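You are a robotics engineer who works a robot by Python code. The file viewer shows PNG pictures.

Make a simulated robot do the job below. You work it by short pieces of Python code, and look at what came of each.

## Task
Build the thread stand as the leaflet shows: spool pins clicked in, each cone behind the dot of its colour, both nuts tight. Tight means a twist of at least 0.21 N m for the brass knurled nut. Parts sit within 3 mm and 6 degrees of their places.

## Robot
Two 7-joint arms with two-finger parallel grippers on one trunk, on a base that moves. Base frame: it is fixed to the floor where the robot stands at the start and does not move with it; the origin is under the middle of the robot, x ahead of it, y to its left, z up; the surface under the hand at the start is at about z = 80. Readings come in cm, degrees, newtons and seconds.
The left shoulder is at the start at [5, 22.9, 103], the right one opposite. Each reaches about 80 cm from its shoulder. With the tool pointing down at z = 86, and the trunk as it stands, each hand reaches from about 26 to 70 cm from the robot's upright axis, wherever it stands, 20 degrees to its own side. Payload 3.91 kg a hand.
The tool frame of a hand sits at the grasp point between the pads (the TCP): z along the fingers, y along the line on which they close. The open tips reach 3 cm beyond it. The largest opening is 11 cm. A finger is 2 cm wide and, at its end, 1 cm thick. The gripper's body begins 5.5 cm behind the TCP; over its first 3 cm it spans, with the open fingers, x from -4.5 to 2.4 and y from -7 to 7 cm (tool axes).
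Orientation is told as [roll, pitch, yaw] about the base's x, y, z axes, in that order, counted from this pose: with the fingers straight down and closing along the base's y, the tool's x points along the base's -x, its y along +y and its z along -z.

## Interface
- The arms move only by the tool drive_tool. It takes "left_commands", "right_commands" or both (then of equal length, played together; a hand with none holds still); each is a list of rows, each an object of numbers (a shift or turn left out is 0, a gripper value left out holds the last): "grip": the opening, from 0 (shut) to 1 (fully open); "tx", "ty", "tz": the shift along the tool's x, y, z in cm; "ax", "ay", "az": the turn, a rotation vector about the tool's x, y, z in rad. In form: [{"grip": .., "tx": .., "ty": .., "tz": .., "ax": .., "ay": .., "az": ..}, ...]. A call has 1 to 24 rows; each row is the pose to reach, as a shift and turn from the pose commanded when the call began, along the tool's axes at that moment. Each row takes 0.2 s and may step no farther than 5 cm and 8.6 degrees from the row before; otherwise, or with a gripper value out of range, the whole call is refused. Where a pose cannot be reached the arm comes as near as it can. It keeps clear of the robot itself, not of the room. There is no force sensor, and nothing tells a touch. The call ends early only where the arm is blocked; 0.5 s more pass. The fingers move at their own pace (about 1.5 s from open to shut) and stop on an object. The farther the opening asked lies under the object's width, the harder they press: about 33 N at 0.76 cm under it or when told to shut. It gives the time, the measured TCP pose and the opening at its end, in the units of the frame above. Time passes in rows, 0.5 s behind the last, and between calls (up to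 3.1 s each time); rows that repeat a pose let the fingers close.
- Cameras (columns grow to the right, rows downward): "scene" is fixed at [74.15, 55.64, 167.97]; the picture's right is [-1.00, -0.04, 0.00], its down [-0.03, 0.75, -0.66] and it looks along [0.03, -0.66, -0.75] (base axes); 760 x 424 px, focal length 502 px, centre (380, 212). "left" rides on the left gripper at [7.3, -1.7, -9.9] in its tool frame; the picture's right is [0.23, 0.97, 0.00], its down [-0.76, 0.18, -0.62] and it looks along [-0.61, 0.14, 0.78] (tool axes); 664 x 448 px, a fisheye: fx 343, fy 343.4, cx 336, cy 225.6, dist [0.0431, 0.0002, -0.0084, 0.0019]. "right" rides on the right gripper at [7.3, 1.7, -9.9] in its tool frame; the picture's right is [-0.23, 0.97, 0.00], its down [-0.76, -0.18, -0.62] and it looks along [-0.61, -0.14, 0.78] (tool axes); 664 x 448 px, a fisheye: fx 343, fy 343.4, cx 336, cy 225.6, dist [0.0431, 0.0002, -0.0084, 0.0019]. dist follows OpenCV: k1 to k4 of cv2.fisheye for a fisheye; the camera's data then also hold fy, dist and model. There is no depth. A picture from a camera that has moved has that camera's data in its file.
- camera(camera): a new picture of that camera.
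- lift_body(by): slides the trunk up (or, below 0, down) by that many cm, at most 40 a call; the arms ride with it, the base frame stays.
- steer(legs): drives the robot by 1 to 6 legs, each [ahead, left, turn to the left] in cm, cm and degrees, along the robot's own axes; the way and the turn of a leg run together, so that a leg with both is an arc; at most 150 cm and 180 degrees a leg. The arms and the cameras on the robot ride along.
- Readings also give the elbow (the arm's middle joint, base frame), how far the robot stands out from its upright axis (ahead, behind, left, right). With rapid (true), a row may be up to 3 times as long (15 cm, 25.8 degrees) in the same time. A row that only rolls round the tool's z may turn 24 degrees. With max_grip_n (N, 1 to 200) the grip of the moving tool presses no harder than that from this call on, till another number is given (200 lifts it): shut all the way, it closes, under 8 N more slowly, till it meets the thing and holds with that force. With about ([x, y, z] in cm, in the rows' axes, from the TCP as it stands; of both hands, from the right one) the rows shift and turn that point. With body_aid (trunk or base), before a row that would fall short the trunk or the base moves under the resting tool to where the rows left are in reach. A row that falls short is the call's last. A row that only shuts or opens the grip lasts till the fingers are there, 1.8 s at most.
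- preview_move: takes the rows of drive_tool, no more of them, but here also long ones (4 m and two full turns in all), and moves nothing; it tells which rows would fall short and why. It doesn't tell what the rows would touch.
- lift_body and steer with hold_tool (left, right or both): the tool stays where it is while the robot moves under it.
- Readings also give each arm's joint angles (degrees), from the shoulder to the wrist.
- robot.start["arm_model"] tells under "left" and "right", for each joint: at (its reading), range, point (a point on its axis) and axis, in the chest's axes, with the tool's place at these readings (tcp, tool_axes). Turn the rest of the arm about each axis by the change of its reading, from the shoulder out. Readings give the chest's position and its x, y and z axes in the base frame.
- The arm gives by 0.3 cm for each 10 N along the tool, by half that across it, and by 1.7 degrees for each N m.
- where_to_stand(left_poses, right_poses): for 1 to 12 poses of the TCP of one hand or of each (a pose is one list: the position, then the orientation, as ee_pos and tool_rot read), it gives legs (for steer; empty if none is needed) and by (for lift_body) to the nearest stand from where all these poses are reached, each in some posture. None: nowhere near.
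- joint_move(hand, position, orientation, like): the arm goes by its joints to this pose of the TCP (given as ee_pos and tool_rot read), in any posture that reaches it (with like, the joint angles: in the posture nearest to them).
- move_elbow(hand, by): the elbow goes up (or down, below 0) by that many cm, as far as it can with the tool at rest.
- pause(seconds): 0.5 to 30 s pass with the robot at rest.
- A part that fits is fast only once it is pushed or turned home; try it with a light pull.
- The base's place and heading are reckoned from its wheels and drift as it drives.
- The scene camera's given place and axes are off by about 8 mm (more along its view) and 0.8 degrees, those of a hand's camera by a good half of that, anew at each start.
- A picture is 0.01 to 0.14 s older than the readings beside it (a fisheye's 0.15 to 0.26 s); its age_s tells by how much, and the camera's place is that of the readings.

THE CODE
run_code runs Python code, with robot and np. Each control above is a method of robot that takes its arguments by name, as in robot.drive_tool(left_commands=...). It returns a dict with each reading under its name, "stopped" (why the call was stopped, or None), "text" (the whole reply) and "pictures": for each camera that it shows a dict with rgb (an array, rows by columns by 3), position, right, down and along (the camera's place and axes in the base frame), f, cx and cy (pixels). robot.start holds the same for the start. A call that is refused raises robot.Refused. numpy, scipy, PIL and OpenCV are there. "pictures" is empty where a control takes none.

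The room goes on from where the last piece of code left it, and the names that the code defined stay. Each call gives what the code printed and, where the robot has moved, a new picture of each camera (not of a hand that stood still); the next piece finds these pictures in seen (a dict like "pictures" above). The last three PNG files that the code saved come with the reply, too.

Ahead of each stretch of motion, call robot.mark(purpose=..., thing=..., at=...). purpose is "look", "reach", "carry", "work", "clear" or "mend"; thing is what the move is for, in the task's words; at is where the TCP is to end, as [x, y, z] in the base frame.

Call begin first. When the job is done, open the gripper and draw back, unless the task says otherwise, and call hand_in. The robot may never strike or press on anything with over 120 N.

Request:
begin()

```text
The code runs in /workdir/runs/start0.
time_s: 0.0
left_ee_pos: [46.91, 2.26, 113.14]
left_tool_rot: [0.0, 0.1, 0.1]
left_gripper_width: 11.02
left_joint angles: [119.8, 6.7, -80.4, 59.3, -69.2, 115.2, -120.1]
left_elbow: [31.85, 24.67, 118.77]
right_ee_pos: [39.66, -30.38, 112.55]
right_tool_rot: [0.1, 0.0, 0.0]
right_gripper_width: 11.01
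right_joint angles: [-16.8, 137.0, 38.7, 91.1, -44.5, 99.8, -151.5]
right_elbow: [13.42, -43.11, 125.18]
trunk travel left (down, up): [-25.0, 25.3]
robot x, y, heading: [-0.06, 0.03, -0.0]
stands out: [51.5, 29.5, 31.4, 50.5]
chest position: [0.12, -0.08, 103.07]
chest axes: [[1.0, 0.0, 0.0], [0.0, 1.0, 0.0], [0.0, 0.0, 1.0]]
at 0 s; pictures: scene, right, left
```

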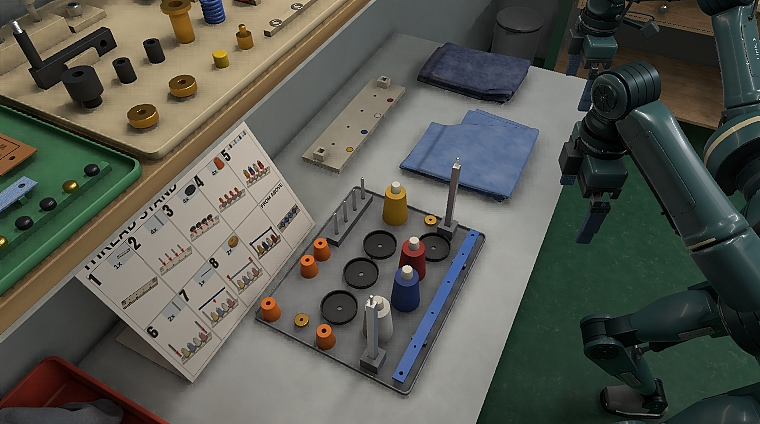

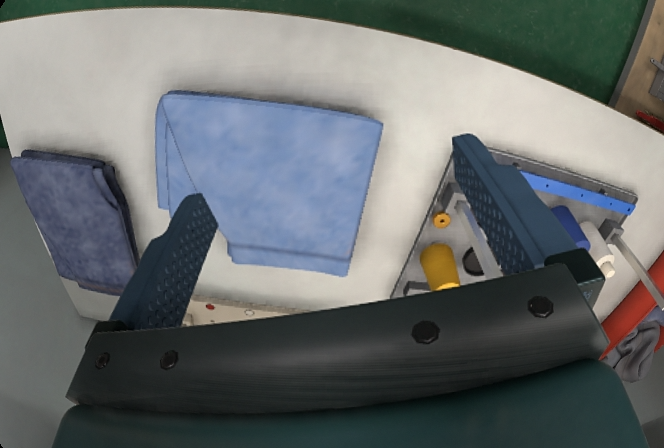

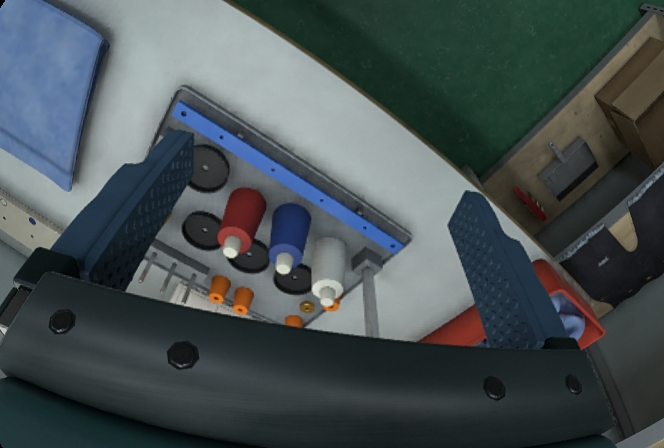

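```python
from PIL import Image
import cv2
print(robot.start.keys())
for k,v in robot.start.items():
    if k not in('pictures','text'): print(k,v)
for c,p in robot.start['pictures'].items():
    print(c,{k:v for k,v in p.items() if k!='rgb'})
def crop(p,box,s,name):
    im=Image.fromarray(p['rgb'] if isinstance(p,dict) else p).crop(box)
    im=im.resize((im.width*s,im.height*s),Image.BICUBIC); im.save(name)
P0=robot.start['pictures']
crop(P0['scene'],(70,110,330,390),4,'a.png')
crop(P0['scene'],(245,145,500,405),4,'b.png')
crop(P0['scene'],(290,60,420,180),8,'c.png')
```

```text
dict_keys(['stopped', 'text', 'time_s', 'left_ee_pos', 'left_tool_rot', 'left_gripper_width', 'left_joint angles', 'left_elbow', 'right_ee_pos', 'right_tool_rot', 'right_gripper_width', 'right_joint angles', 'right_elbow', 'trunk travel left (down, up)', 'robot x, y, heading', 'stands out', 'chest position', 'chest axes', 'pictures', 'arm_model'])
stopped None
time_s 0.0
left_ee_pos [46.91, 2.26, 113.14]
left_tool_rot [0.0, 0.1, 0.1]
left_gripper_width 11.02
left_joint angles [119.8, 6.7, -80.4, 59.3, -69.2, 115.2, -120.1]
left_elbow [31.85, 24.67, 118.77]
right_ee_pos [39.66, -30.38, 112.55]
right_tool_rot [0.1, 0.0, 0.0]
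right_gripper_width 11.01
right_joint angles [-16.8, 137.0, 38.7, 91.1, -44.5, 99.8, -151.5]
right_elbow [13.42, -43.11, 125.18]
trunk travel left (down, up) [-25.0, 25.3]
robot x, y, heading [-0.06, 0.03, -0.0]
stands out [51.5, 29.5, 31.4, 50.5]
chest position [0.12, -0.08, 103.07]
chest axes [[1.0, 0.0, 0.0], [0.0, 1.0, 0.0], [0.0, 0.0, 1.0]]
arm_model {'left': {'at': [119.77, 6.7, -80.41, 59.28, -69.23, 115.16, -120.15], 'range': [[-66.0, 170.0], [-23.0, 147.0], [-147.0, 147.0], [2.0, 144.0], [-164.0, 164.0], [-115.0, 115.0], [-172.0, 172.0]], 'point': [[5.0, 16.46, 0.0], [5.0, 22.9, 0.0], [13.02, 23.99, 4.59], [31.76, 24.56, 15.69], [37.59, 18.25, 20.42], [46.88, 2.3, 29.09], [46.88, 2.29, 23.59]], 'axis': [[0.0, -1.0, 0.0], [-0.4965, 0.0, 0.868], [-0.8621, -0.1168, -0.4931], [0.5064, -0.1655, -0.8462], [-0.4552, 0.7822, -0.4254], [0.8643, 0.5029, -0.0001], [-0.0001, 0.0002, 1.0]], 'slides': [False, False, False, False, False, False, False], 'tcp': [46.88, 2.29, 10.09], 'tool_axes': [[-1.0, -0.0008, -0.0001], [-0.0008, 1.0, -0.0002], [0.0001, -0.0002, -1.0]]}, 'right': {'at': [-16.76, 136.98, 38.71, 91.09, -44.46, 99.79, -151.5], 'range': [[-66.0, 170.0], [-23.0, 147.0], [-147.0, 147.0], [2.0, 144.0], [-164.0, 164.0], [-115.0, 115.0], [-172.0, 172.0]], 'point': [[5.0, -16.46, 0.0], [5.0, -22.9, 0.0], [6.96, -29.25, 6.51], [13.28, -43.14, 22.07], [22.04, -39.97, 25.11], [39.71, -30.38, 28.58], [39.71, -30.38, 23.08]], 'axis': [[0.0, -1.0, 0.0], [-0.9575, 0.0, 0.2884], [0.2108, -0.6823, 0.7], [-0.4453, 0.5705, 0.6901], [0.866, 0.4701, 0.1702], [-0.477, 0.8789, -0.0001], [0.0002, 0.0, -1.0]], 'slides': [False, False, False, False, False, False, False], 'tcp': [39.72, -30.38, 9.58], 'tool_axes': [[-1.0, 0.0001, -0.0002], [0.0001, 1.0, 0.0], [0.0002, 0.0, -1.0]]}}
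scene {'position': array([ 74.15,  55.64, 167.97]), 'right': array([-0.9992, -0.0402,  0.    ]), 'down': array([-0.0301,  0.7466, -0.6646]), 'along': array([ 0.0267, -0.6641, -0.7472]), 'f': 502.4, 'cx': 380.0, 'cy': 212.0, 'age_s': 0.086}
right {'position': array([ 32.32, -28.65, 122.41]), 'right': array([ 2.283e-01,  9.736e-01, -1.000e-04]), 'down': array([ 0.76  , -0.1781,  0.625 ]), 'along': array([ 0.6086, -0.1427, -0.7805]), 'f': 343.0, 'cx': 336.0, 'cy': 225.6, 'fy': 343.4, 'dist': array([ 0.0431,  0.0002, -0.0084,  0.0019]), 'model': 'fisheye', 'age_s': 0.206}
left {'position': array([ 39.6 ,   0.68, 123.09]), 'right': array([-0.2274,  0.9738, -0.0018]), 'down': array([0.7614, 0.1788, 0.6231]), 'along': array([ 0.607 ,  0.1404, -0.7822]), 'f': 343.0, 'cx': 336.0, 'cy': 225.6, 'fy': 343.4, 'dist': array([ 0.0431,  0.0002, -0.0084,  0.0019]), 'model': 'fisheye', 'age_s': 0.242}
at 0 s; pictures: a.png, b.png, c.png
```

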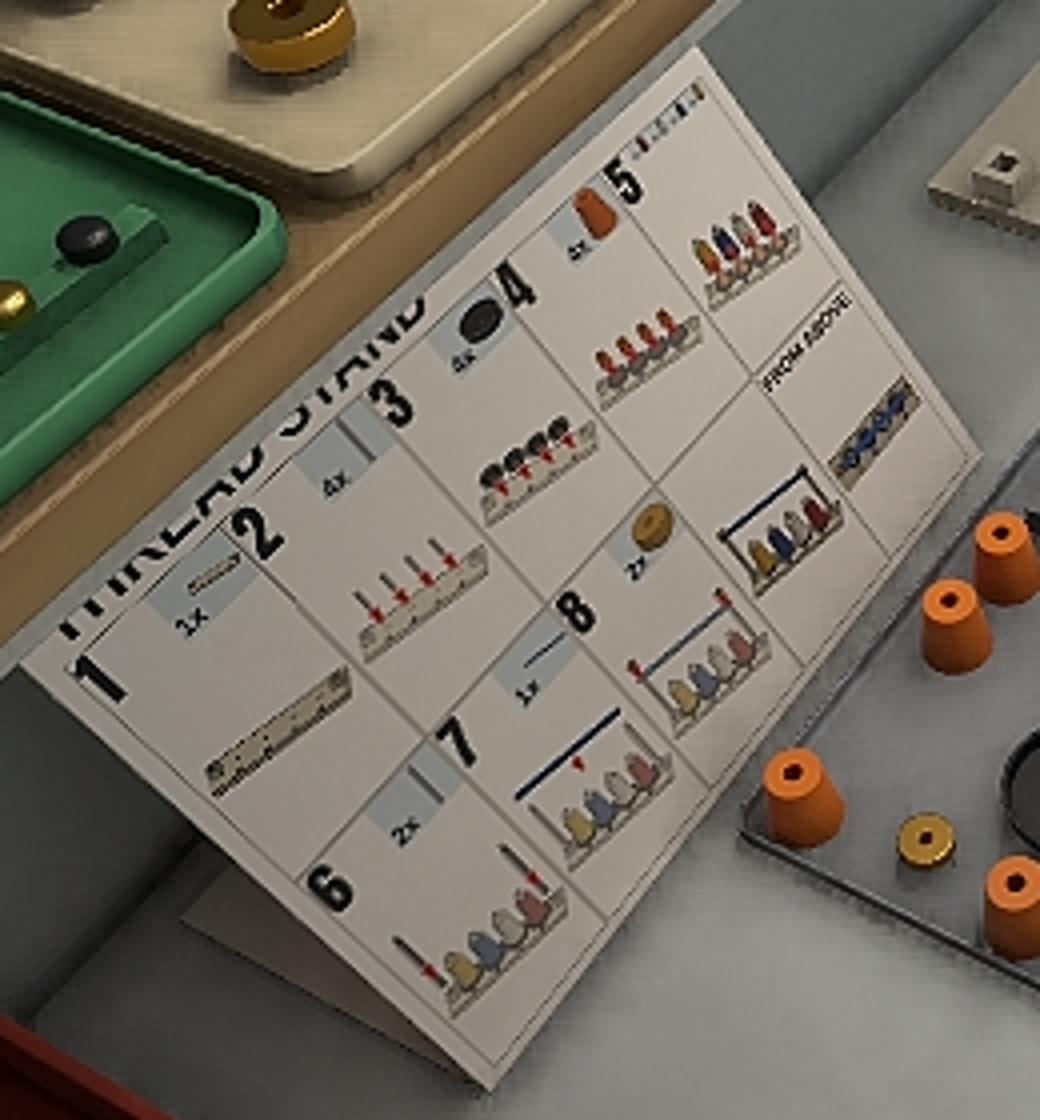

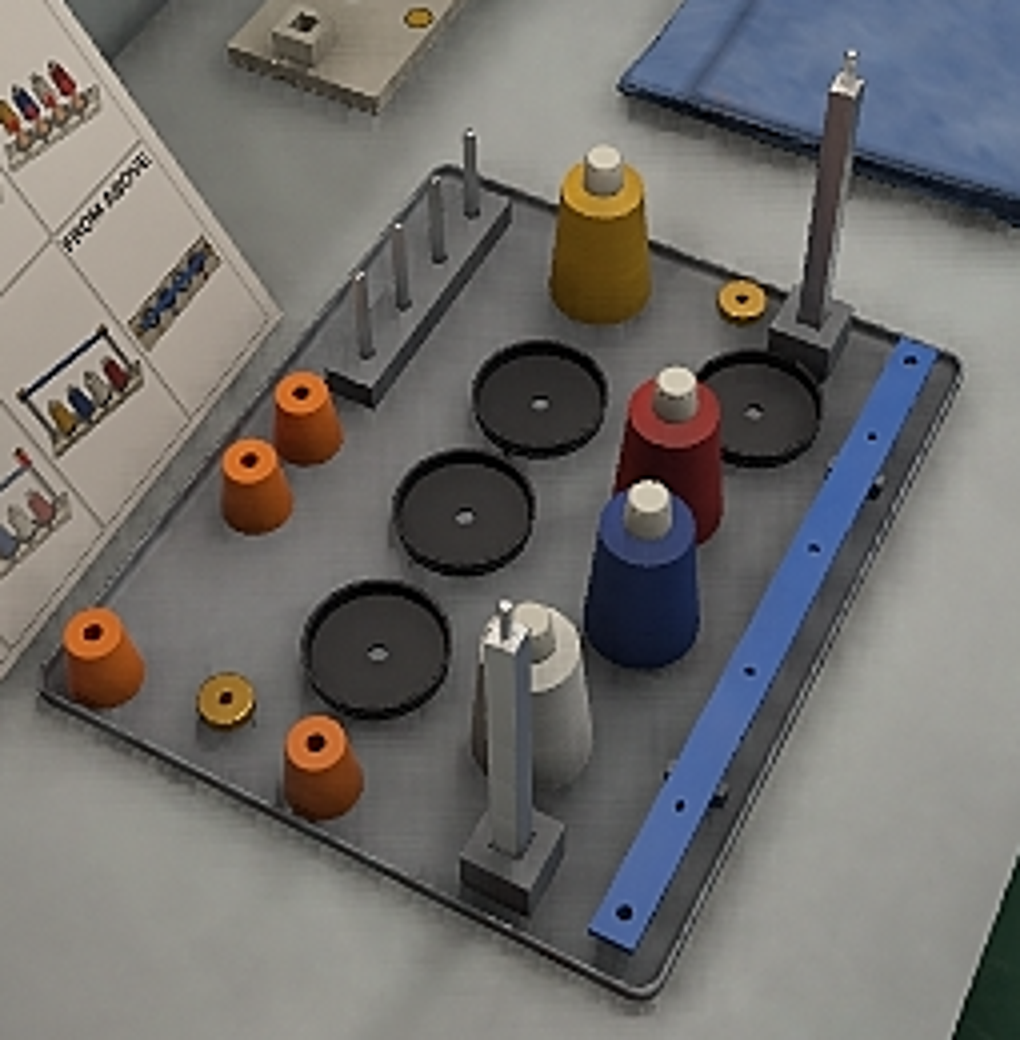

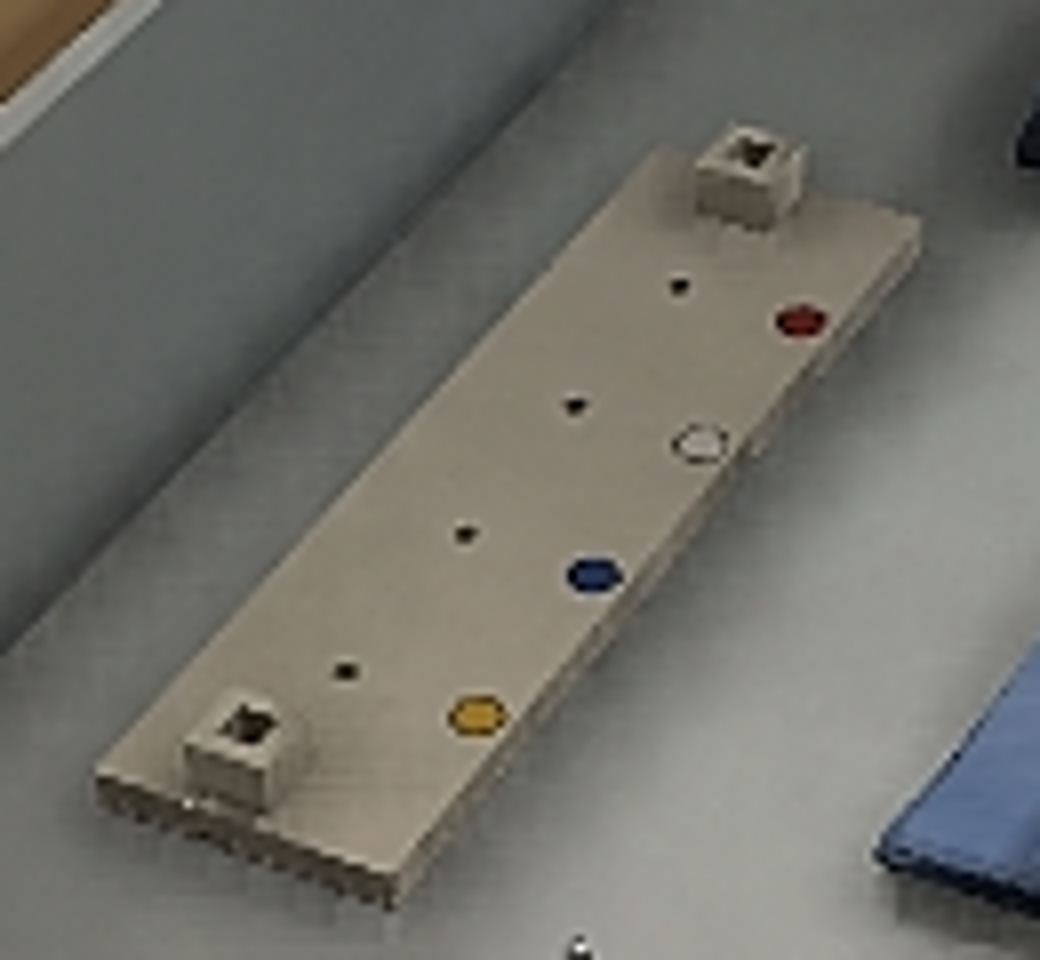

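```python
def grab(cam,n=1):
    ims=[];p=None
    for i in range(n):
        r=robot.camera(camera=cam); p=r['pictures'][cam]; ims.append(p['rgb'].astype(float))
    p=dict(p); p['rgb']=np.clip(np.mean(ims,0),0,255).astype(np.uint8); return p
def ray(p,u,v):
    if p.get('model')=='fisheye':
        x=(u-p['cx'])/p['f']; y=(v-p['cy'])/p['fy']; td=np.hypot(x,y); th=td; k=p['dist']
        for i in range(20):
            th=td/(1+k[0]*th**2+k[1]*th**4+k[2]*th**6+k[3]*th**8)
        s=np.sin(th)/max(td,1e-9); d=np.array([x*s,y*s,np.cos(th)])
    else:
        d=np.array([(u-p['cx'])/p['f'],(v-p['cy'])/p['f'],1.]); d/=np.linalg.norm(d)
    D=d[0]*np.array(p['right'])+d[1]*np.array(p['down'])+d[2]*np.array(p['along'])
    return np.array(p['position'],float),D/np.linalg.norm(D)
def onz(p,u,v,z):
    o,d=ray(p,u,v); return o+d*(z-o[2])/d[2]
def proj(p,X):
    X=np.asarray(X,float); d=X-np.array(p['position'])
    x=d@np.array(p['right']); y=d@np.array(p['down']); z=d@np.array(p['along'])
    if p.get('model')=='fisheye':
        r=np.hypot(x,y); th=np.arctan2(r,z); k=p['dist']
        td=th*(1+k[0]*th**2+k[1]*th**4+k[2]*th**6+k[3]*th**8)
        return np.stack([p['cx']+p['f']*td*x/np.maximum(r,1e-9),p['cy']+p['fy']*td*y/np.maximum(r,1e-9)],-1)
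    return np.stack([p['cx']+p['f']*x/z,p['cy']+p['f']*y/z],-1)
def tri(obs):
    A=np.zeros((3,3));b=np.zeros(3);rs=[]
    for p,u,v in obs:
        o,d=ray(p,u,v);M=np.eye(3)-np.outer(d,d);A+=M;b+=M@o;rs.append((o,M))
    X=np.linalg.solve(A,b); return X,[round(float(np.linalg.norm(M@(X-o))),2) for o,M in rs]
S0=grab('scene',10)
L0=grab('left',4);R0=grab('right',4)
src=np.float32([[70+20/4,110+665/4],[70+697/4,110+45/4],[70+985/4,110+457/4],[70+492/4,110+1090/4]])-0.5
dst=np.float32([[0,0],[1500,0],[1500,900],[0,900]])
H=cv2.getPerspectiveTransform(src,dst)
Image.fromarray(cv2.warpPerspective(S0['rgb'],H,(1500,900),flags=cv2.INTER_CUBIC)).save('a.png')
crop(L0,(120,70,440,350),4,'b.png')
def topdown(p,z,xr,yr,s,name=None):
    xs=np.arange(xr[1],xr[0],-1/s); ys=np.arange(yr[1],yr[0],-1/s)
    X,Y=np.meshgrid(xs,ys,indexing='ij')
    uv=proj(p,np.stack([X,Y,np.full_like(X,z)],-1)).astype(np.float32)
    im=cv2.remap(p['rgb'],uv[...,0],uv[...,1],cv2.INTER_CUBIC)
    if name: Image.fromarray(im).save(name)
    return im
im=topdown(S0,80,(20,110),(-90,40),10)
for x in range(20,110,10):
    cv2.line(im,(0,(110-x)*10),(1300,(110-x)*10),(255,255,0),1);cv2.putText(im,str(x),(2,(110-x)*10-2),0,.5,(255,255,0))
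for y in range(-90,40,10):
    cv2.line(im,((40-y)*10,0),((40-y)*10,900),(255,255,0),1);cv2.putText(im,str(y),((40-y)*10+2,12),0,.5,(255,255,0))
Image.fromarray(im).save('c.png')
```

```text
at 0 s; pictures: a.png, b.png, c.png
```

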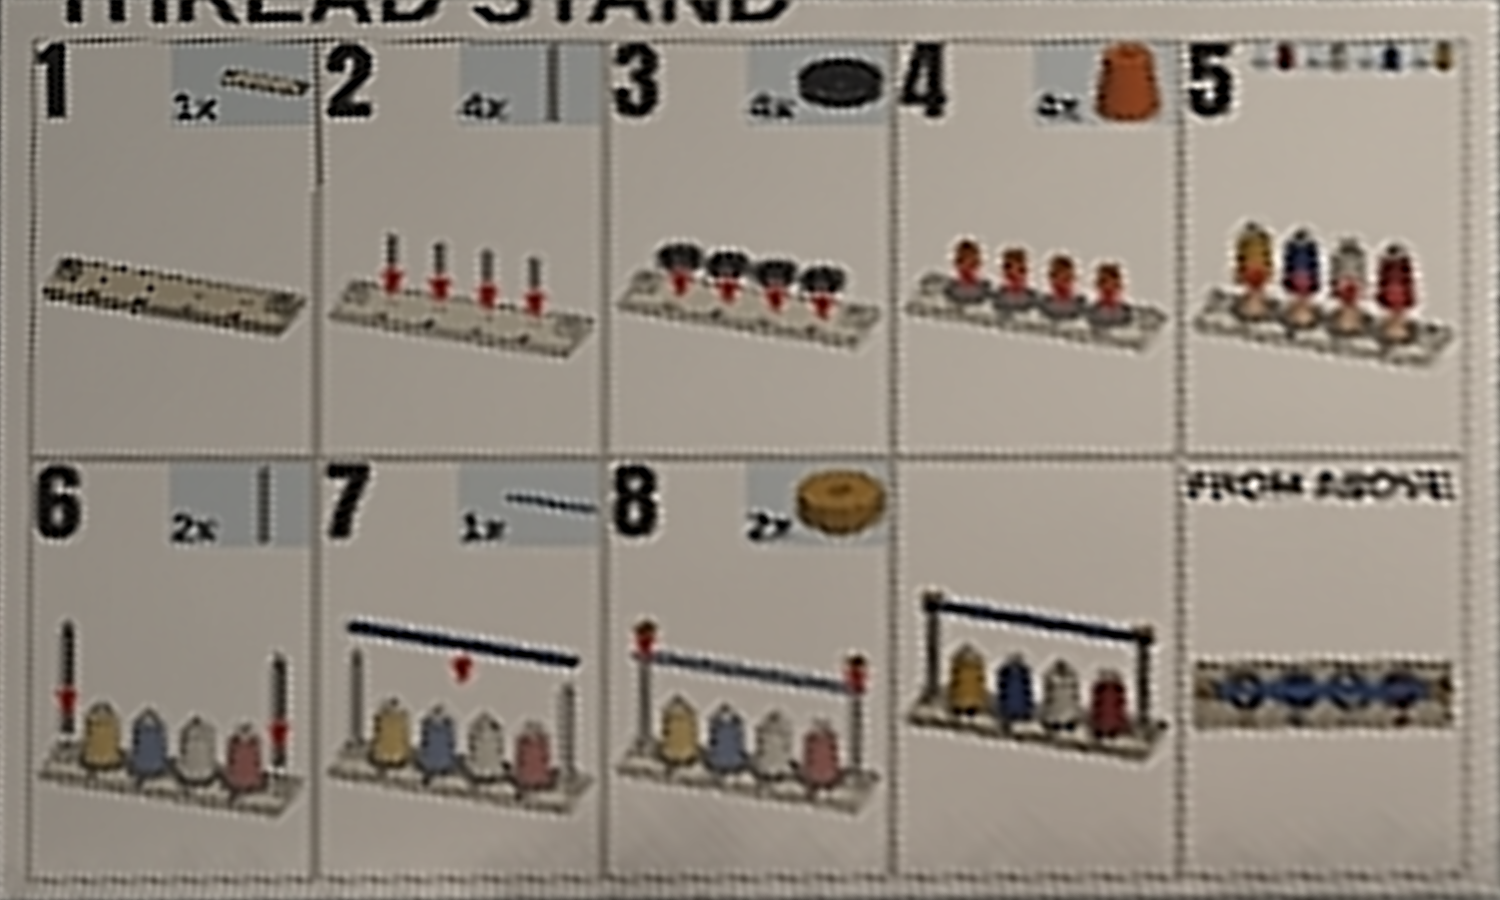

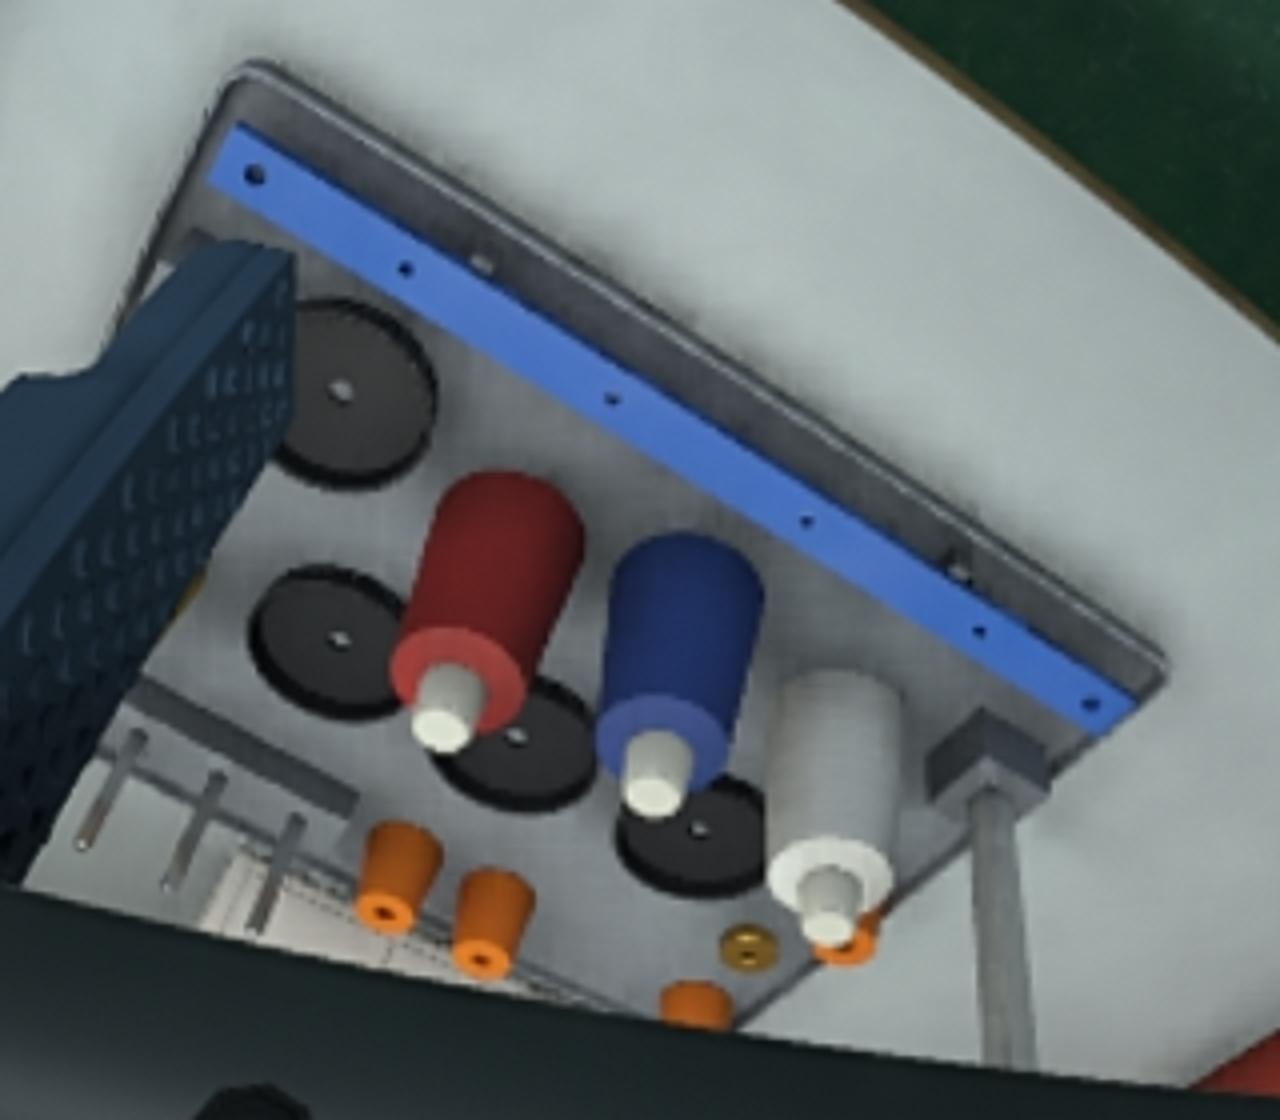

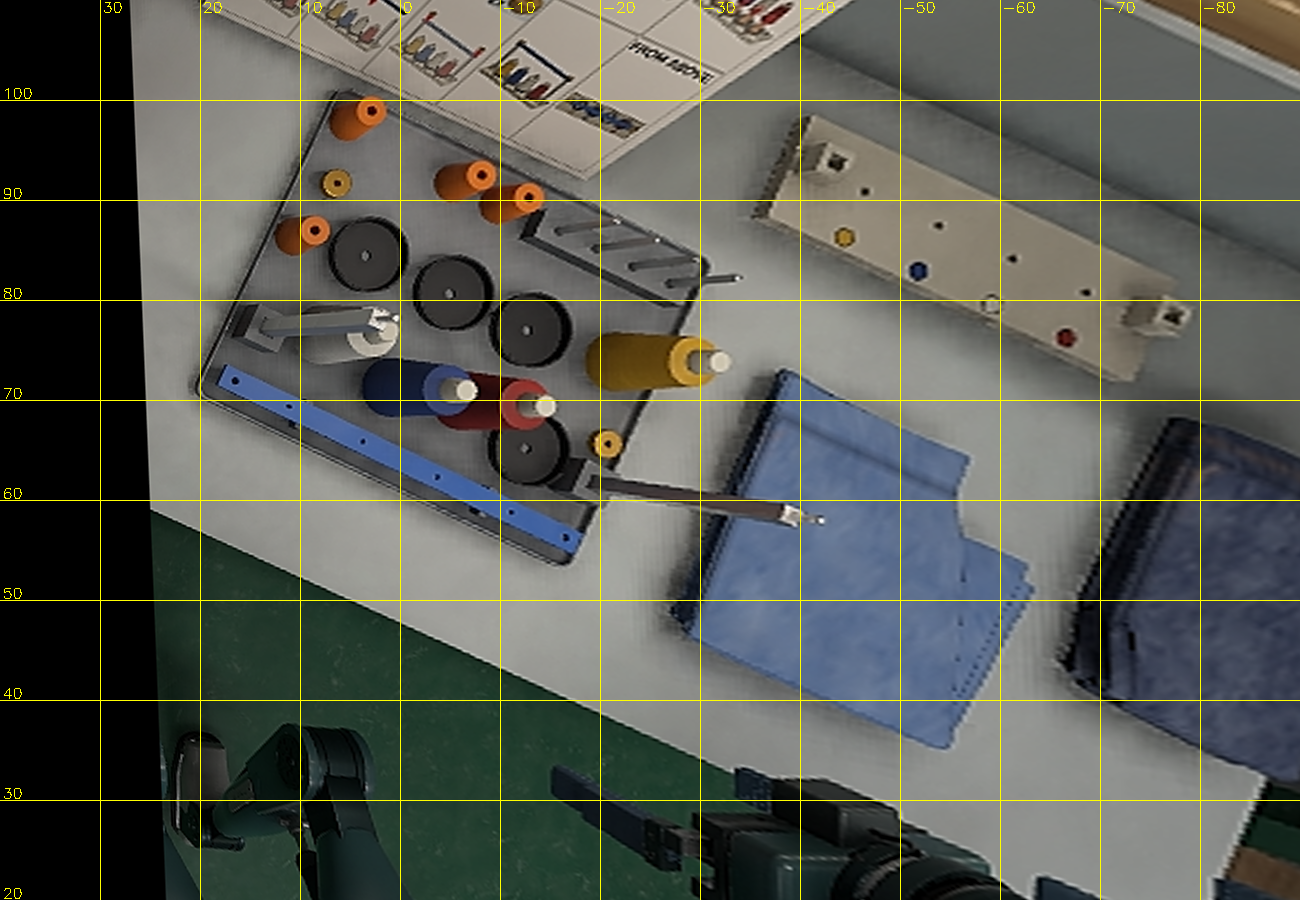

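```python
np.set_printoptions(precision=2,suppress=True,linewidth=160)
TH=np.radians(-24.2)
A=np.array([np.cos(TH),np.sin(TH),0]);B=np.array([-np.sin(TH),np.cos(TH),0]);Z=np.array([0,0,1.])
def ab(X): X=np.asarray(X,float);return np.array([X@A,X@B,X[2]])
def W(a,b,z): return a*A+b*B+z*Z
for n,u,v,z in [('toe',602,398,3),('heel',668,400,3),('knee',590,335,45),('edge1',476,423,80),('edge2',560,180,80),('edge3',584,78,80),('wall1',270,148,80),('wall2',395,35,80),('shelf1',75,276,80),('shelf2',375,3,80),('sock1',321,150,83.5),('sock2',384,79,83.5),('h1',333,144,81.5),('h4',375,96,81.5)]:
    X=onz(S0,u,v,z);print(n,X,ab(X))
for poses in ([list(W(98,-30,88))+[0,0,-24],list(W(98,2,88))+[0,0,-24],list(W(86,10,88))+[0,0,-24]],
              [list(W(98,-32,104))+[0,0,-24]],[list(W(98,2,104))+[0,0,-24]],[list(W(98,-15,88))+[0,0,-24]]):
    for h in('left_poses','right_poses'):
        try:
            r=robot.where_to_stand(**{h:[[float(x) for x in p] for p in poses]});print(h,r['text'])
        except Exception as e: print(e)
crop(S0,(520,0,760,424),3,'a.png')
crop(S0,(0,0,400,300),3,'b.png')
crop(R0,(0,100,664,448),2,'c.png')
```

```text
toe [  3.4 -11.7   3. ] [ 7.9  -9.28  3.  ]
heel [-18.18 -11.91   3.  ] [-11.7  -18.31   3.  ]
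knee [ 20.32 -11.68  45.  ] [23.32 -2.32 45.  ]
edge1 [58.99 24.94 80.  ] [43.58 46.93 80.  ]
edge2 [ 33.04 -34.97  80.  ] [ 44.48 -18.36  80.  ]
edge3 [ 16.89 -80.12  80.  ] [ 48.25 -66.16  80.  ]
wall1 [107.25 -44.    80.  ] [115.86   3.83  80.  ]
wall2 [  75.43 -103.53   80.  ] [111.24 -63.52  80.  ]
shelf1 [140.72  -1.95  80.  ] [129.15  55.9   80.  ]
shelf2 [  83.34 -126.44   80.  ] [127.84 -81.16  80.  ]
sock1 [ 92.91 -39.79  83.5 ] [101.06   1.79  83.5 ]
sock2 [ 78.1  -71.83  83.5 ] [100.68 -33.5   83.5 ]
h1 [ 90.5  -44.53  81.5 ] [100.8   -3.52  81.5 ]
h4 [ 80.5  -66.12  81.5 ] [100.53 -27.31  81.5 ]
left_poses legs: [[15.0, -22.5, 0.0], [0.0, 0.0, -90.0]]
by: 0.0
right_poses legs: [[22.5, -7.5, 0.0], [0.0, 0.0, 30.0]]
by: 0.0
left_poses legs: [[30.0, -120.0, 0.0], [0.0, 0.0, -15.0]]
by: 10.0
right_poses legs: [[15.0, -22.5, 0.0], [0.0, 0.0, 30.0]]
by: 10.0
left_poses legs: [[22.5, -7.5, 0.0], [0.0, 0.0, -90.0]]
by: 10.0
right_poses legs: [[22.5, -7.5, 0.0], [0.0, 0.0, 60.0]]
by: 10.0
left_poses legs: [[15.0, -22.5, 0.0], [0.0, 0.0, -90.0]]
by: 0.0
right_poses legs: [[22.5, -7.5, 0.0], [0.0, 0.0, 30.0]]
by: 0.0
at 0 s; pictures: scene, a.png, b.png, c.png
```

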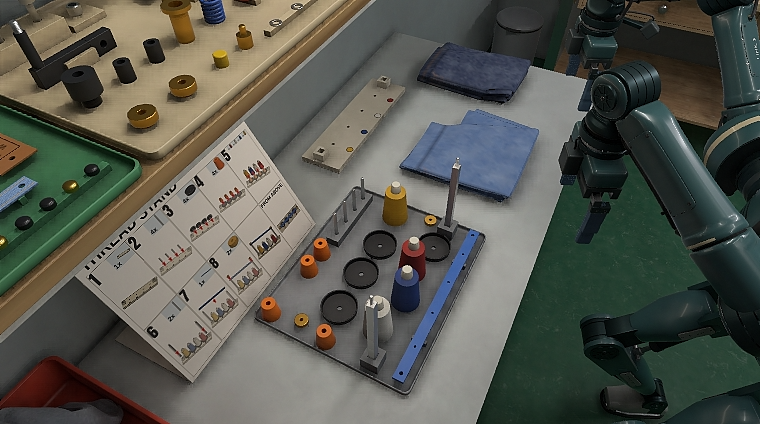

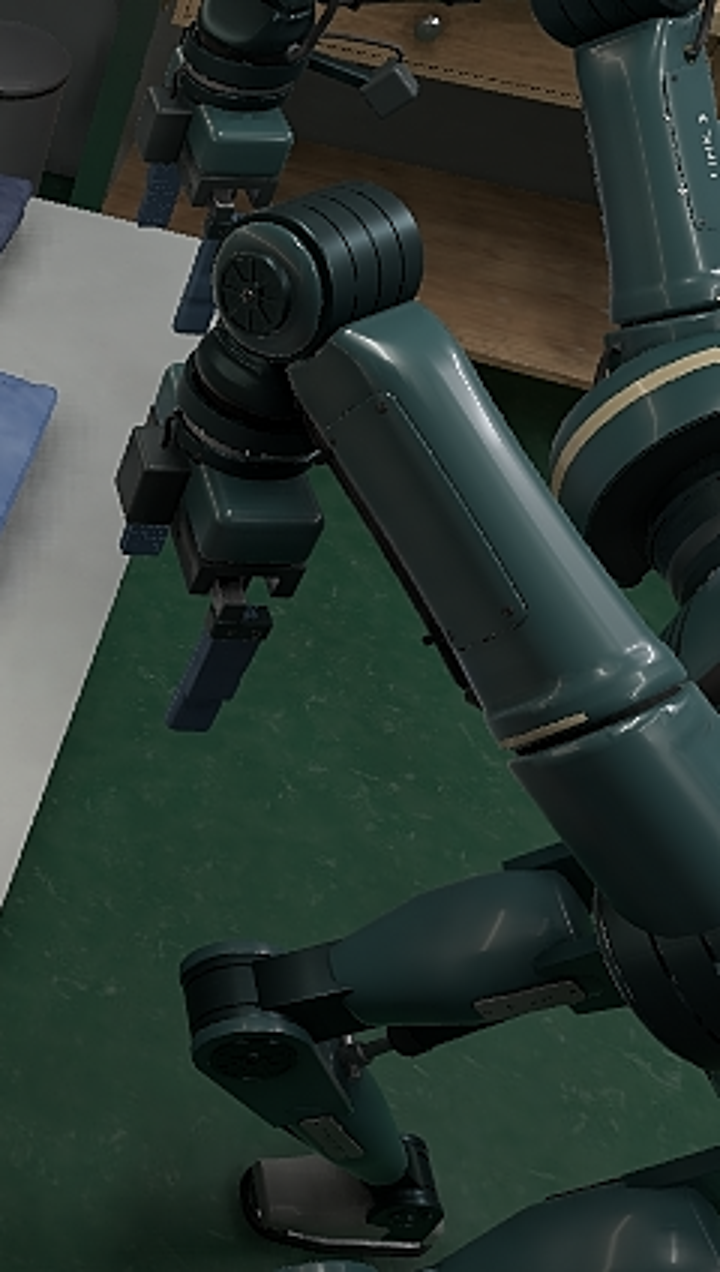

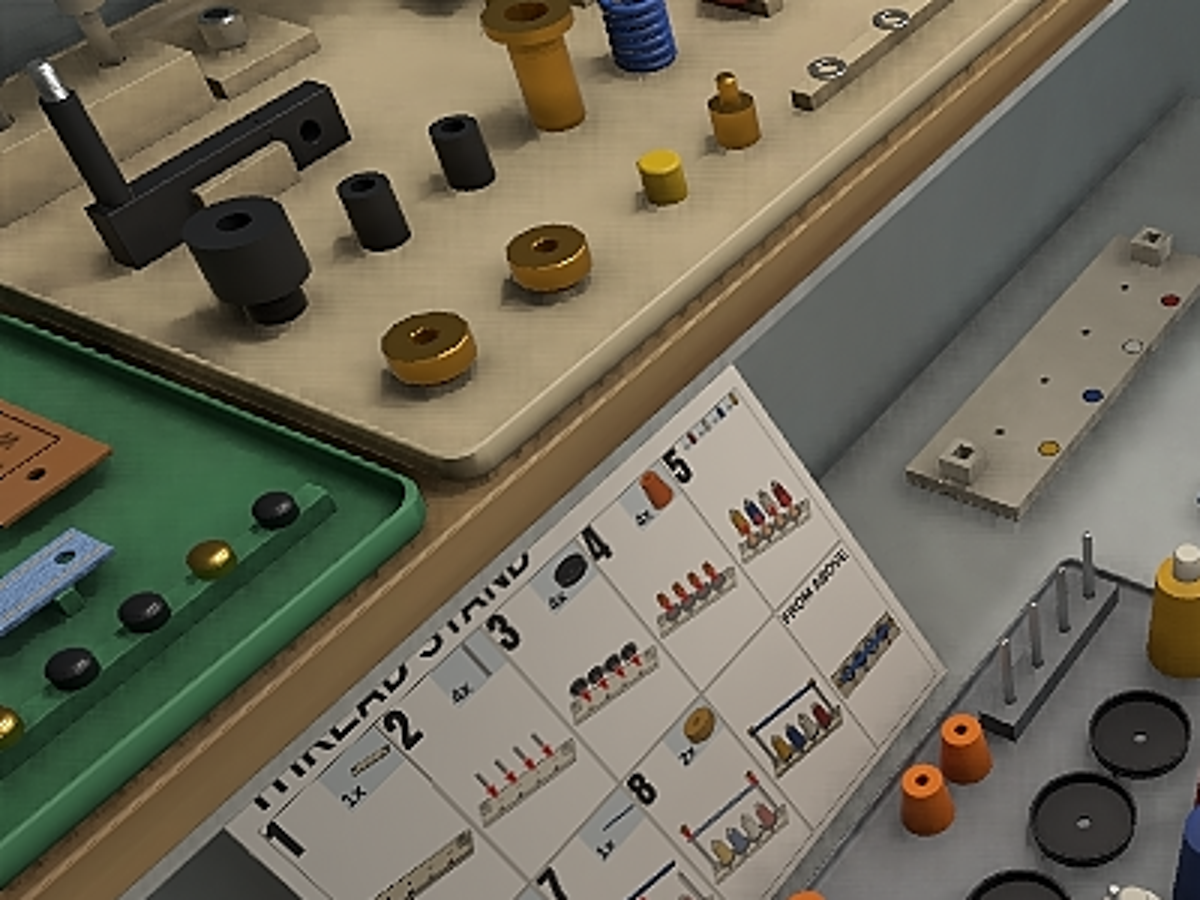

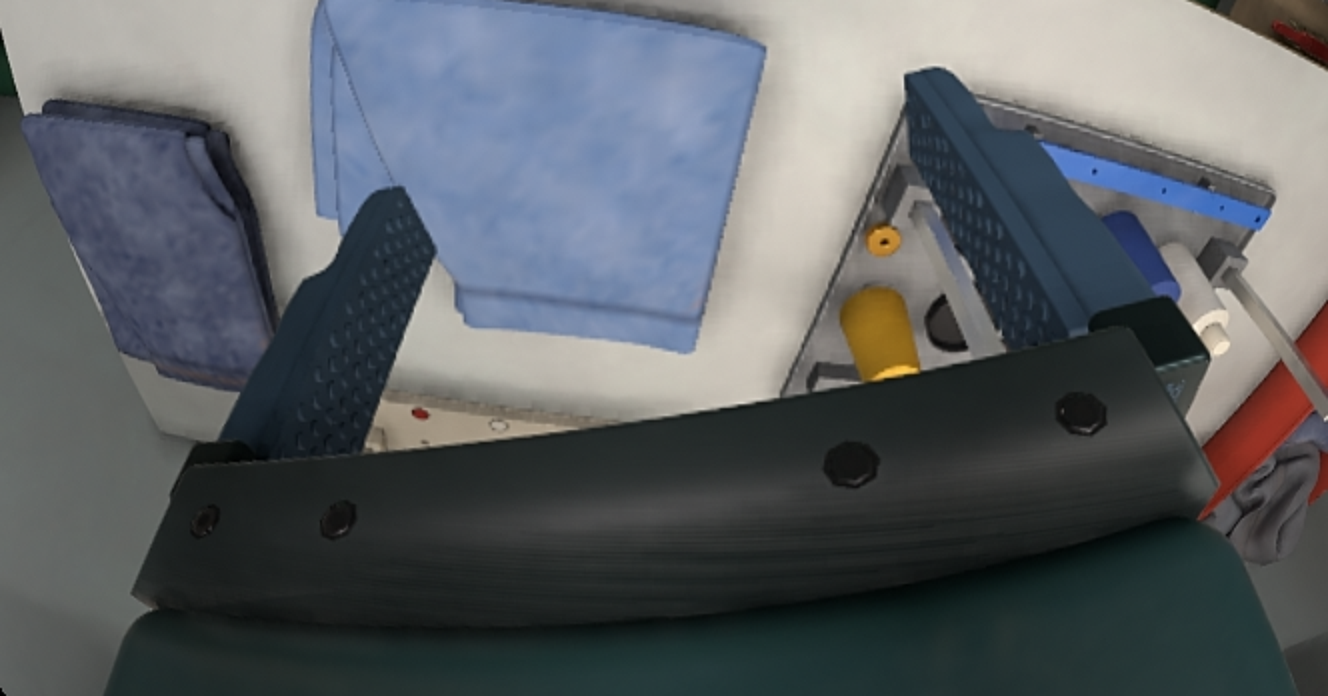

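```python
from scipy.spatial.transform import Rotation as Rot, Slerp
from scipy.optimize import least_squares
AM=robot.start['arm_model']
RD=np.diag([-1.,1,-1])
def rpy2R(rpy): return Rot.from_euler('xyz',rpy,degrees=True).as_matrix()@RD
def R2rpy(R): return Rot.from_matrix(R@RD).as_euler('xyz',degrees=True)
def rv(v): return Rot.from_rotvec(v).as_matrix()
def fk(h,q,full=False):
    m=AM[h];R=np.eye(3);t=np.zeros(3);pts=[]
    for i in range(7):
        ax=np.array(m['axis'][i]);ax=ax/np.linalg.norm(ax);p=np.array(m['point'][i])
        pts.append(R@p+t)
        Ri=rv(ax*np.radians(q[i]-m['at'][i])); t=t+R@(p-Ri@p); R=R@Ri
    P=R@np.array(m['tcp'])+t; RR=R@np.array(m['tool_axes']).T
    return (P,RR,pts) if full else (P,RR)
def ik(h,P,R,q0,ez=None):
    lo,hi=np.array(AM[h]['range']).T
    def f(q):
        p,r,pts=fk(h,q,True)
        e=[*(p-P),*(Rot.from_matrix(r@R.T).as_rotvec()*30),*((q-q0)*0.0005)]
        if ez is not None: e.append(0.02*(pts[3][2]-ez))
        return e
    s=least_squares(f,np.clip(q0,lo+.1,hi-.1),bounds=(lo,hi),max_nfev=60)
    return s.x,np.linalg.norm(s.fun[:6])
def Rz(d): return rv(np.array([0,0,np.radians(d)]))
def tochest(Pt,yaw,st):
    a,b,hd,zc=st
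    return Rz(-hd)@(np.array(Pt,float)-[a,b,zc]),rpy2R([0,0,yaw-hd])
q0=np.array(AM['right']['at'])
st=(25,0,55,106)
for nm,Pt in [('h1',(100.8,-3.5,88)),('h4',(100.5,-27.3,88)),('s2',(100.6,-33.5,104)),('pin',(86,10,89)),('hold',(87,43,86)),('post',(62,44,100)),('dish',(64,15,84))]:
    for yaw in(0,90,180,-90):
        P,R=tochest(Pt,yaw,st);q,e=ik('right',P,R,q0)
        print(nm,yaw,q.round(0),round(e,2),'elbow z',round(fk('right',q,True)[2][3][2]+st[3],1))
import itertools
best=[]
for b in (-30,-20,-10,0,10,20):
  for a in (101,105,109):
    r=robot.where_to_stand(right_poses=[[float(x) for x in W(a,b,88)]+[0,0,-24]])
    print(a,b,r['text'].replace('\n',' '), ab([*r['legs'][0][:2],0]) if r.get('legs') else None)
```

```text
h1 0 [ -40.  112.   15.   62.  -62.   75. -147.] 0.0 elbow z 113.8
h1 90 [ -54.  147.  -43.   62. -159.  -61.  -95.] 0.0 elbow z 119.7
h1 180 [ -57.  147.  -38.   55. -164.  -65. -172.] 4.43 elbow z 118.3
h1 -90 [-40. 112.  13.  62. -60.  75. -57.] 0.0 elbow z 114.1
h4 0 [  84.   99.  -84.   52.  -90.   91. -172.] 0.28 elbow z 106.5
h4 90 [ -66.   77.   49.  103. -129.   78. -172.] 30.07 elbow z 102.5
h4 180 [ -66.  119.  -42.   20. -164.  -85. -172.] 13.87 elbow z 110.2
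h4 -90 [  2. 110. -48.  50. -43.  72. -91.] 0.0 elbow z 115.0
s2 0 [  46.  108.  -35.   50.  -90.  104. -172.] 4.93 elbow z 113.1
s2 90 [  78.  110.  -55.  110.  -90.  115. -172.] 35.15 elbow z 109.0
s2 180 [ -29.  116.  147.  144.   36.  115. -172.] 55.69 elbow z 119.4
s2 -90 [ -23.  107.   31.    8.  -95.  106. -110.] 0.44 elbow z 114.6
pin 0 [ -33.  122.   14.   96.  -64.   67. -111.] 0.0 elbow z 119.0
pin 90 [ -58.  107.   55.  109.  -90.   84. -172.] 7.79 elbow z 110.6
pin 180 [ -39.  147.  -25.   91. -164.  -42. -172.] 10.77 elbow z 124.6
pin -90 [-30. 139.  -4.  96. -42.  53. -34.] 0.0 elbow z 125.1
hold 0 [ -66.  147.   46.   66.  -59.   61. -104.] 11.92 elbow z 115.6
hold 90 [ -66.  147.   49.   76.  -73.   59. -172.] 13.79 elbow z 115.7
hold 180 [ -63.  147.   12.   71. -164.  -33. -165.] 22.58 elbow z 116.4
hold -90 [-66. 147.  46.  66. -59.  61. -14.] 11.93 elbow z 115.6
post 0 [-66. 147.  78.  89. -71.  81. -71.] 10.94 elbow z 116.6
post 90 [ -66.  147.   78.   89.  -71.   81. -161.] 10.93 elbow z 116.6
post 180 [ -44.  147.   33.  124. -135.   20. -172.] 27.9 elbow z 123.8
post -90 [-66. 147.  78.  89. -71.  81.  19.] 10.94 elbow z 116.6
dish 0 [-42. 139.  25. 129. -76.  48. -63.] 0.0 elbow z 122.6
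dish 90 [ -47.  132.   33.  129.  -81.   56. -151.] 0.0 elbow z 119.4
dish 180 [ -38.  147.   -4.  142. -156.   17. -172.] 11.46 elbow z 125.2
dish -90 [-38. 147.  18. 129. -69.  40.  24.] 0.0 elbow z 125.5
101 -30 legs: [[15.0, -22.5, 0.0], [0.0, 0.0, 30.0]] by: 0.0 [ 22.91 -14.37   0.  ]
105 -30 legs: None by: None None
109 -30 legs: None by: None None
101 -20 legs: [[15.0, -22.5, 0.0], [0.0, 0.0, 30.0]] by: 0.0 [ 22.91 -14.37   0.  ]
105 -20 legs: None by: None None
109 -20 legs: None by: None None
101 -10 legs: [[22.5, -7.5, 0.0], [0.0, 0.0, 30.0]] by: 0.0 [23.6   2.38  0.  ]
105 -10 legs: None by: None None
109 -10 legs: None by: None None
101 0 legs: [[22.5, -7.5, 0.0], [0.0, 0.0, 30.0]] by: 0.0 [23.6   2.38  0.  ]
105 0 legs: None by: None None
109 0 legs: None by: None None
101 10 legs: [[22.5, -7.5, 0.0], [0.0, 0.0, 60.0]] by: 0.0 [23.6   2.38  0.  ]
105 10 legs: None by: None None
109 10 legs: None by: None None
101 20 legs: [[22.5, -7.5, 0.0], [0.0, 0.0, 60.0]] by: 0.0 [23.6   2.38  0.  ]
105 20 legs: None by: None None
109 20 legs: None by: None None
at 0 s; pictures: scene
```

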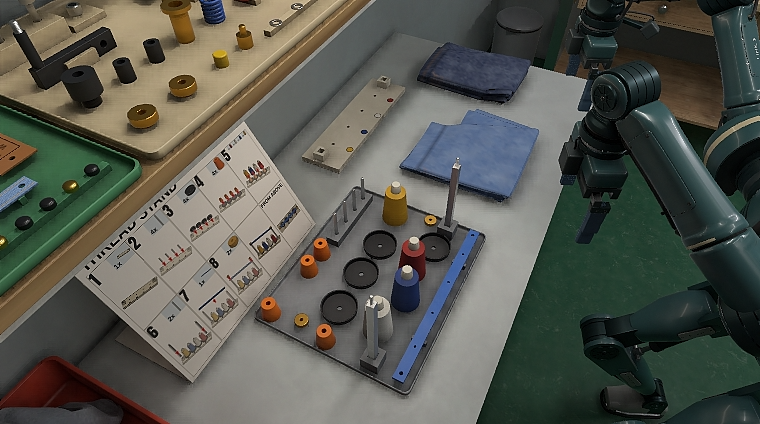

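```python
last={'r':robot.start}
def meas(h,r=None):
    r=r or last['r']; return np.array(r[h+'_ee_pos'],float),rpy2R(r[h+'_tool_rot'])
cmd={h:meas(h) for h in('left','right')}
gripc={'left':1.0,'right':1.0}
def plan(start,wps,g0,win=2.0):
    # wps: dicts P,R,g,v(cm/row),w(deg/row),n(min rows)
    N=20;Ps=[start[0]];Qs=[Rot.from_matrix(start[1]).as_quat()];Gs=[g0];P,R,g=start[0],start[1],g0
    for w in wps:
        P2=np.array(w.get('P',P),float);R2=w.get('R',R);g=w.get('g',g)
        rvv=Rot.from_matrix(R.T@R2).as_rotvec()
        T=max(np.linalg.norm(P2-P)/w.get('v',4.2),np.degrees(np.linalg.norm(rvv))/w.get('w',7.8),w.get('n',0.05))
        n=int(np.ceil(T*N))
        for i in range(1,n+1):
            s=i/n;Ps.append(P+(P2-P)*s);q=Rot.from_matrix(R@rv(rvv*s)).as_quat()
            Qs.append(q if q@Qs[-1]>0 else -q);Gs.append(g)
        P,R=P2,R2
    k=max(1,int(win*N));D=np.hstack([np.array(Ps),np.array(Qs)])
    D=np.vstack([np.repeat(D[:1],k-1,0),D,np.repeat(D[-1:],k-1,0)])
    D=np.stack([np.convolve(D[:,j],np.ones(k)/k,'valid') for j in range(7)],1)
    n=max(1,int(np.ceil((len(D)-1)/N)));out=[]
    for i in range(1,n+1):
        j=int(round(i/n*(len(D)-1)))
        out.append((D[j,:3],Rot.from_quat(D[j,3:]).as_matrix(),Gs[int(np.clip(j-k//2,1,len(Gs)-1))]))
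    return out
def torows(start,poses,withg=True):
    rows=[]
    for P,R,g in poses:
        t=start[1].T@(P-start[0]);a=Rot.from_matrix(start[1].T@R).as_rotvec()
        d=dict(tx=t[0],ty=t[1],tz=t[2],ax=a[0],ay=a[1],az=a[2])
        if withg: d['grip']=g
        rows.append({k:float(v) for k,v in d.items()})
    return rows
def report(h,r):
    P,R=meas(h,r)
    print(f"t={r['time_s']} {h} abz={ab(P)} rpy={r[h+'_tool_rot']} w={r[h+'_gripper_width']} err(abz)={ab(P-cmd[h][0])} erot={np.degrees(Rot.from_matrix(R@cmd[h][1].T).as_rotvec())} q={r[h+'_joint angles']} elbow={ab(r[h+'_elbow'])} chest={ab(r['chest position'])} stop={r['stopped']}")
def run(h,poses,**kw):
    nch=int(np.ceil(len(poses)/24));sz=int(np.ceil(len(poses)/nch))
    for i in range(0,len(poses),sz):
        ch=poses[i:i+sz]
        r=robot.drive_tool(**{h+'_commands':torows(cmd[h],ch)},**kw);last['r']=r
        cmd[h]=(ch[-1][0],ch[-1][1]);gripc[h]=ch[-1][2]
        if r['stopped'] or 'short' in r['text']:
            report(h,r);print(r['text']);cmd[h]=meas(h,r);raise RuntimeError('stopped')
    report(h,r);return r
def move(h,wps,win=2.0,**kw): return run(h,plan(cmd[h],wps,gripc[h],win),**kw)
def prev(h,wps,win=2.0):
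    ps=plan(cmd[h],wps,gripc[h],win);n=len(ps)
    if n>24: ps=[ps[int(round(i))] for i in np.linspace(0,n-1,24)]
    r=robot.preview_move(**{h+'_commands':torows(cmd[h],ps)});print(n,'rows:',r['text']);return r
wp=[dict(P=[50,22,106],R=rpy2R([0,-72,-24]))]
r=prev('left',wp)
```

```text
12 rows: every row is in reach
at 0 s; pictures: scene
```

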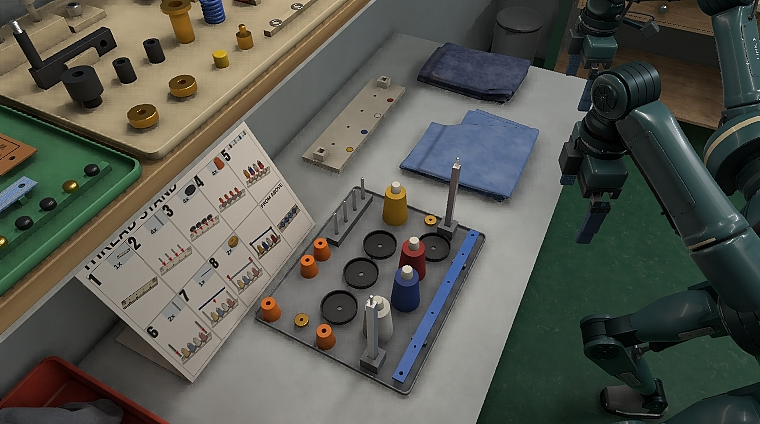

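```python
robot.mark(purpose='look',thing='shelf over the base of the thread stand',at=[50,22,106])
r=move('left',wp);print(r['text'])
L1=grab('left',6);crop(L1,(0,0,664,448),2,'a.png')
```

```text
t=3.0 left abz=[ 36.57  40.5  105.92] rpy=[0.6, -72.1, -24.5] w=11.02 err(abz)=[-0.02 -0.06 -0.08] erot=[ 0.13 -0.17  0.07] q=[98.0, 74.1, -79.8, 127.7, -122.9, 43.4, -132.8] elbow=[ -7.49  53.77 104.65] chest=[  0.14  -0.02 103.06] stop=None
time_s: 3.0
left_ee_pos: [49.96, 21.95, 105.92]
left_tool_rot: [0.6, -72.1, -24.5]
left_gripper_width: 11.02
left_joint angles: [98.0, 74.1, -79.8, 127.7, -122.9, 43.4, -132.8]
left_elbow: [15.21, 52.11, 104.65]
right_ee_pos: [39.65, -30.38, 112.55]
right_tool_rot: [0.1, 0.0, 0.0]
right_gripper_width: 11.01
right_joint angles: [-16.8, 137.0, 38.7, 91.1, -44.5, 99.8, -151.5]
right_elbow: [13.42, -43.11, 125.18]
left joints allow a turn about the tool's z of: [40.0, -360.0]
trunk travel left (down, up): [-25.0, 25.3]
robot x, y, heading: [-0.06, 0.03, -0.0]
stands out: [55.5, 29.5, 58.6, 50.5]
chest position: [0.12, -0.08, 103.06]
chest axes: [[1.0, 0.0, 0.0], [0.0, 1.0, 0.0], [0.0, 0.0, 1.0]]
at 3 s; pictures: scene, left, a.png
```

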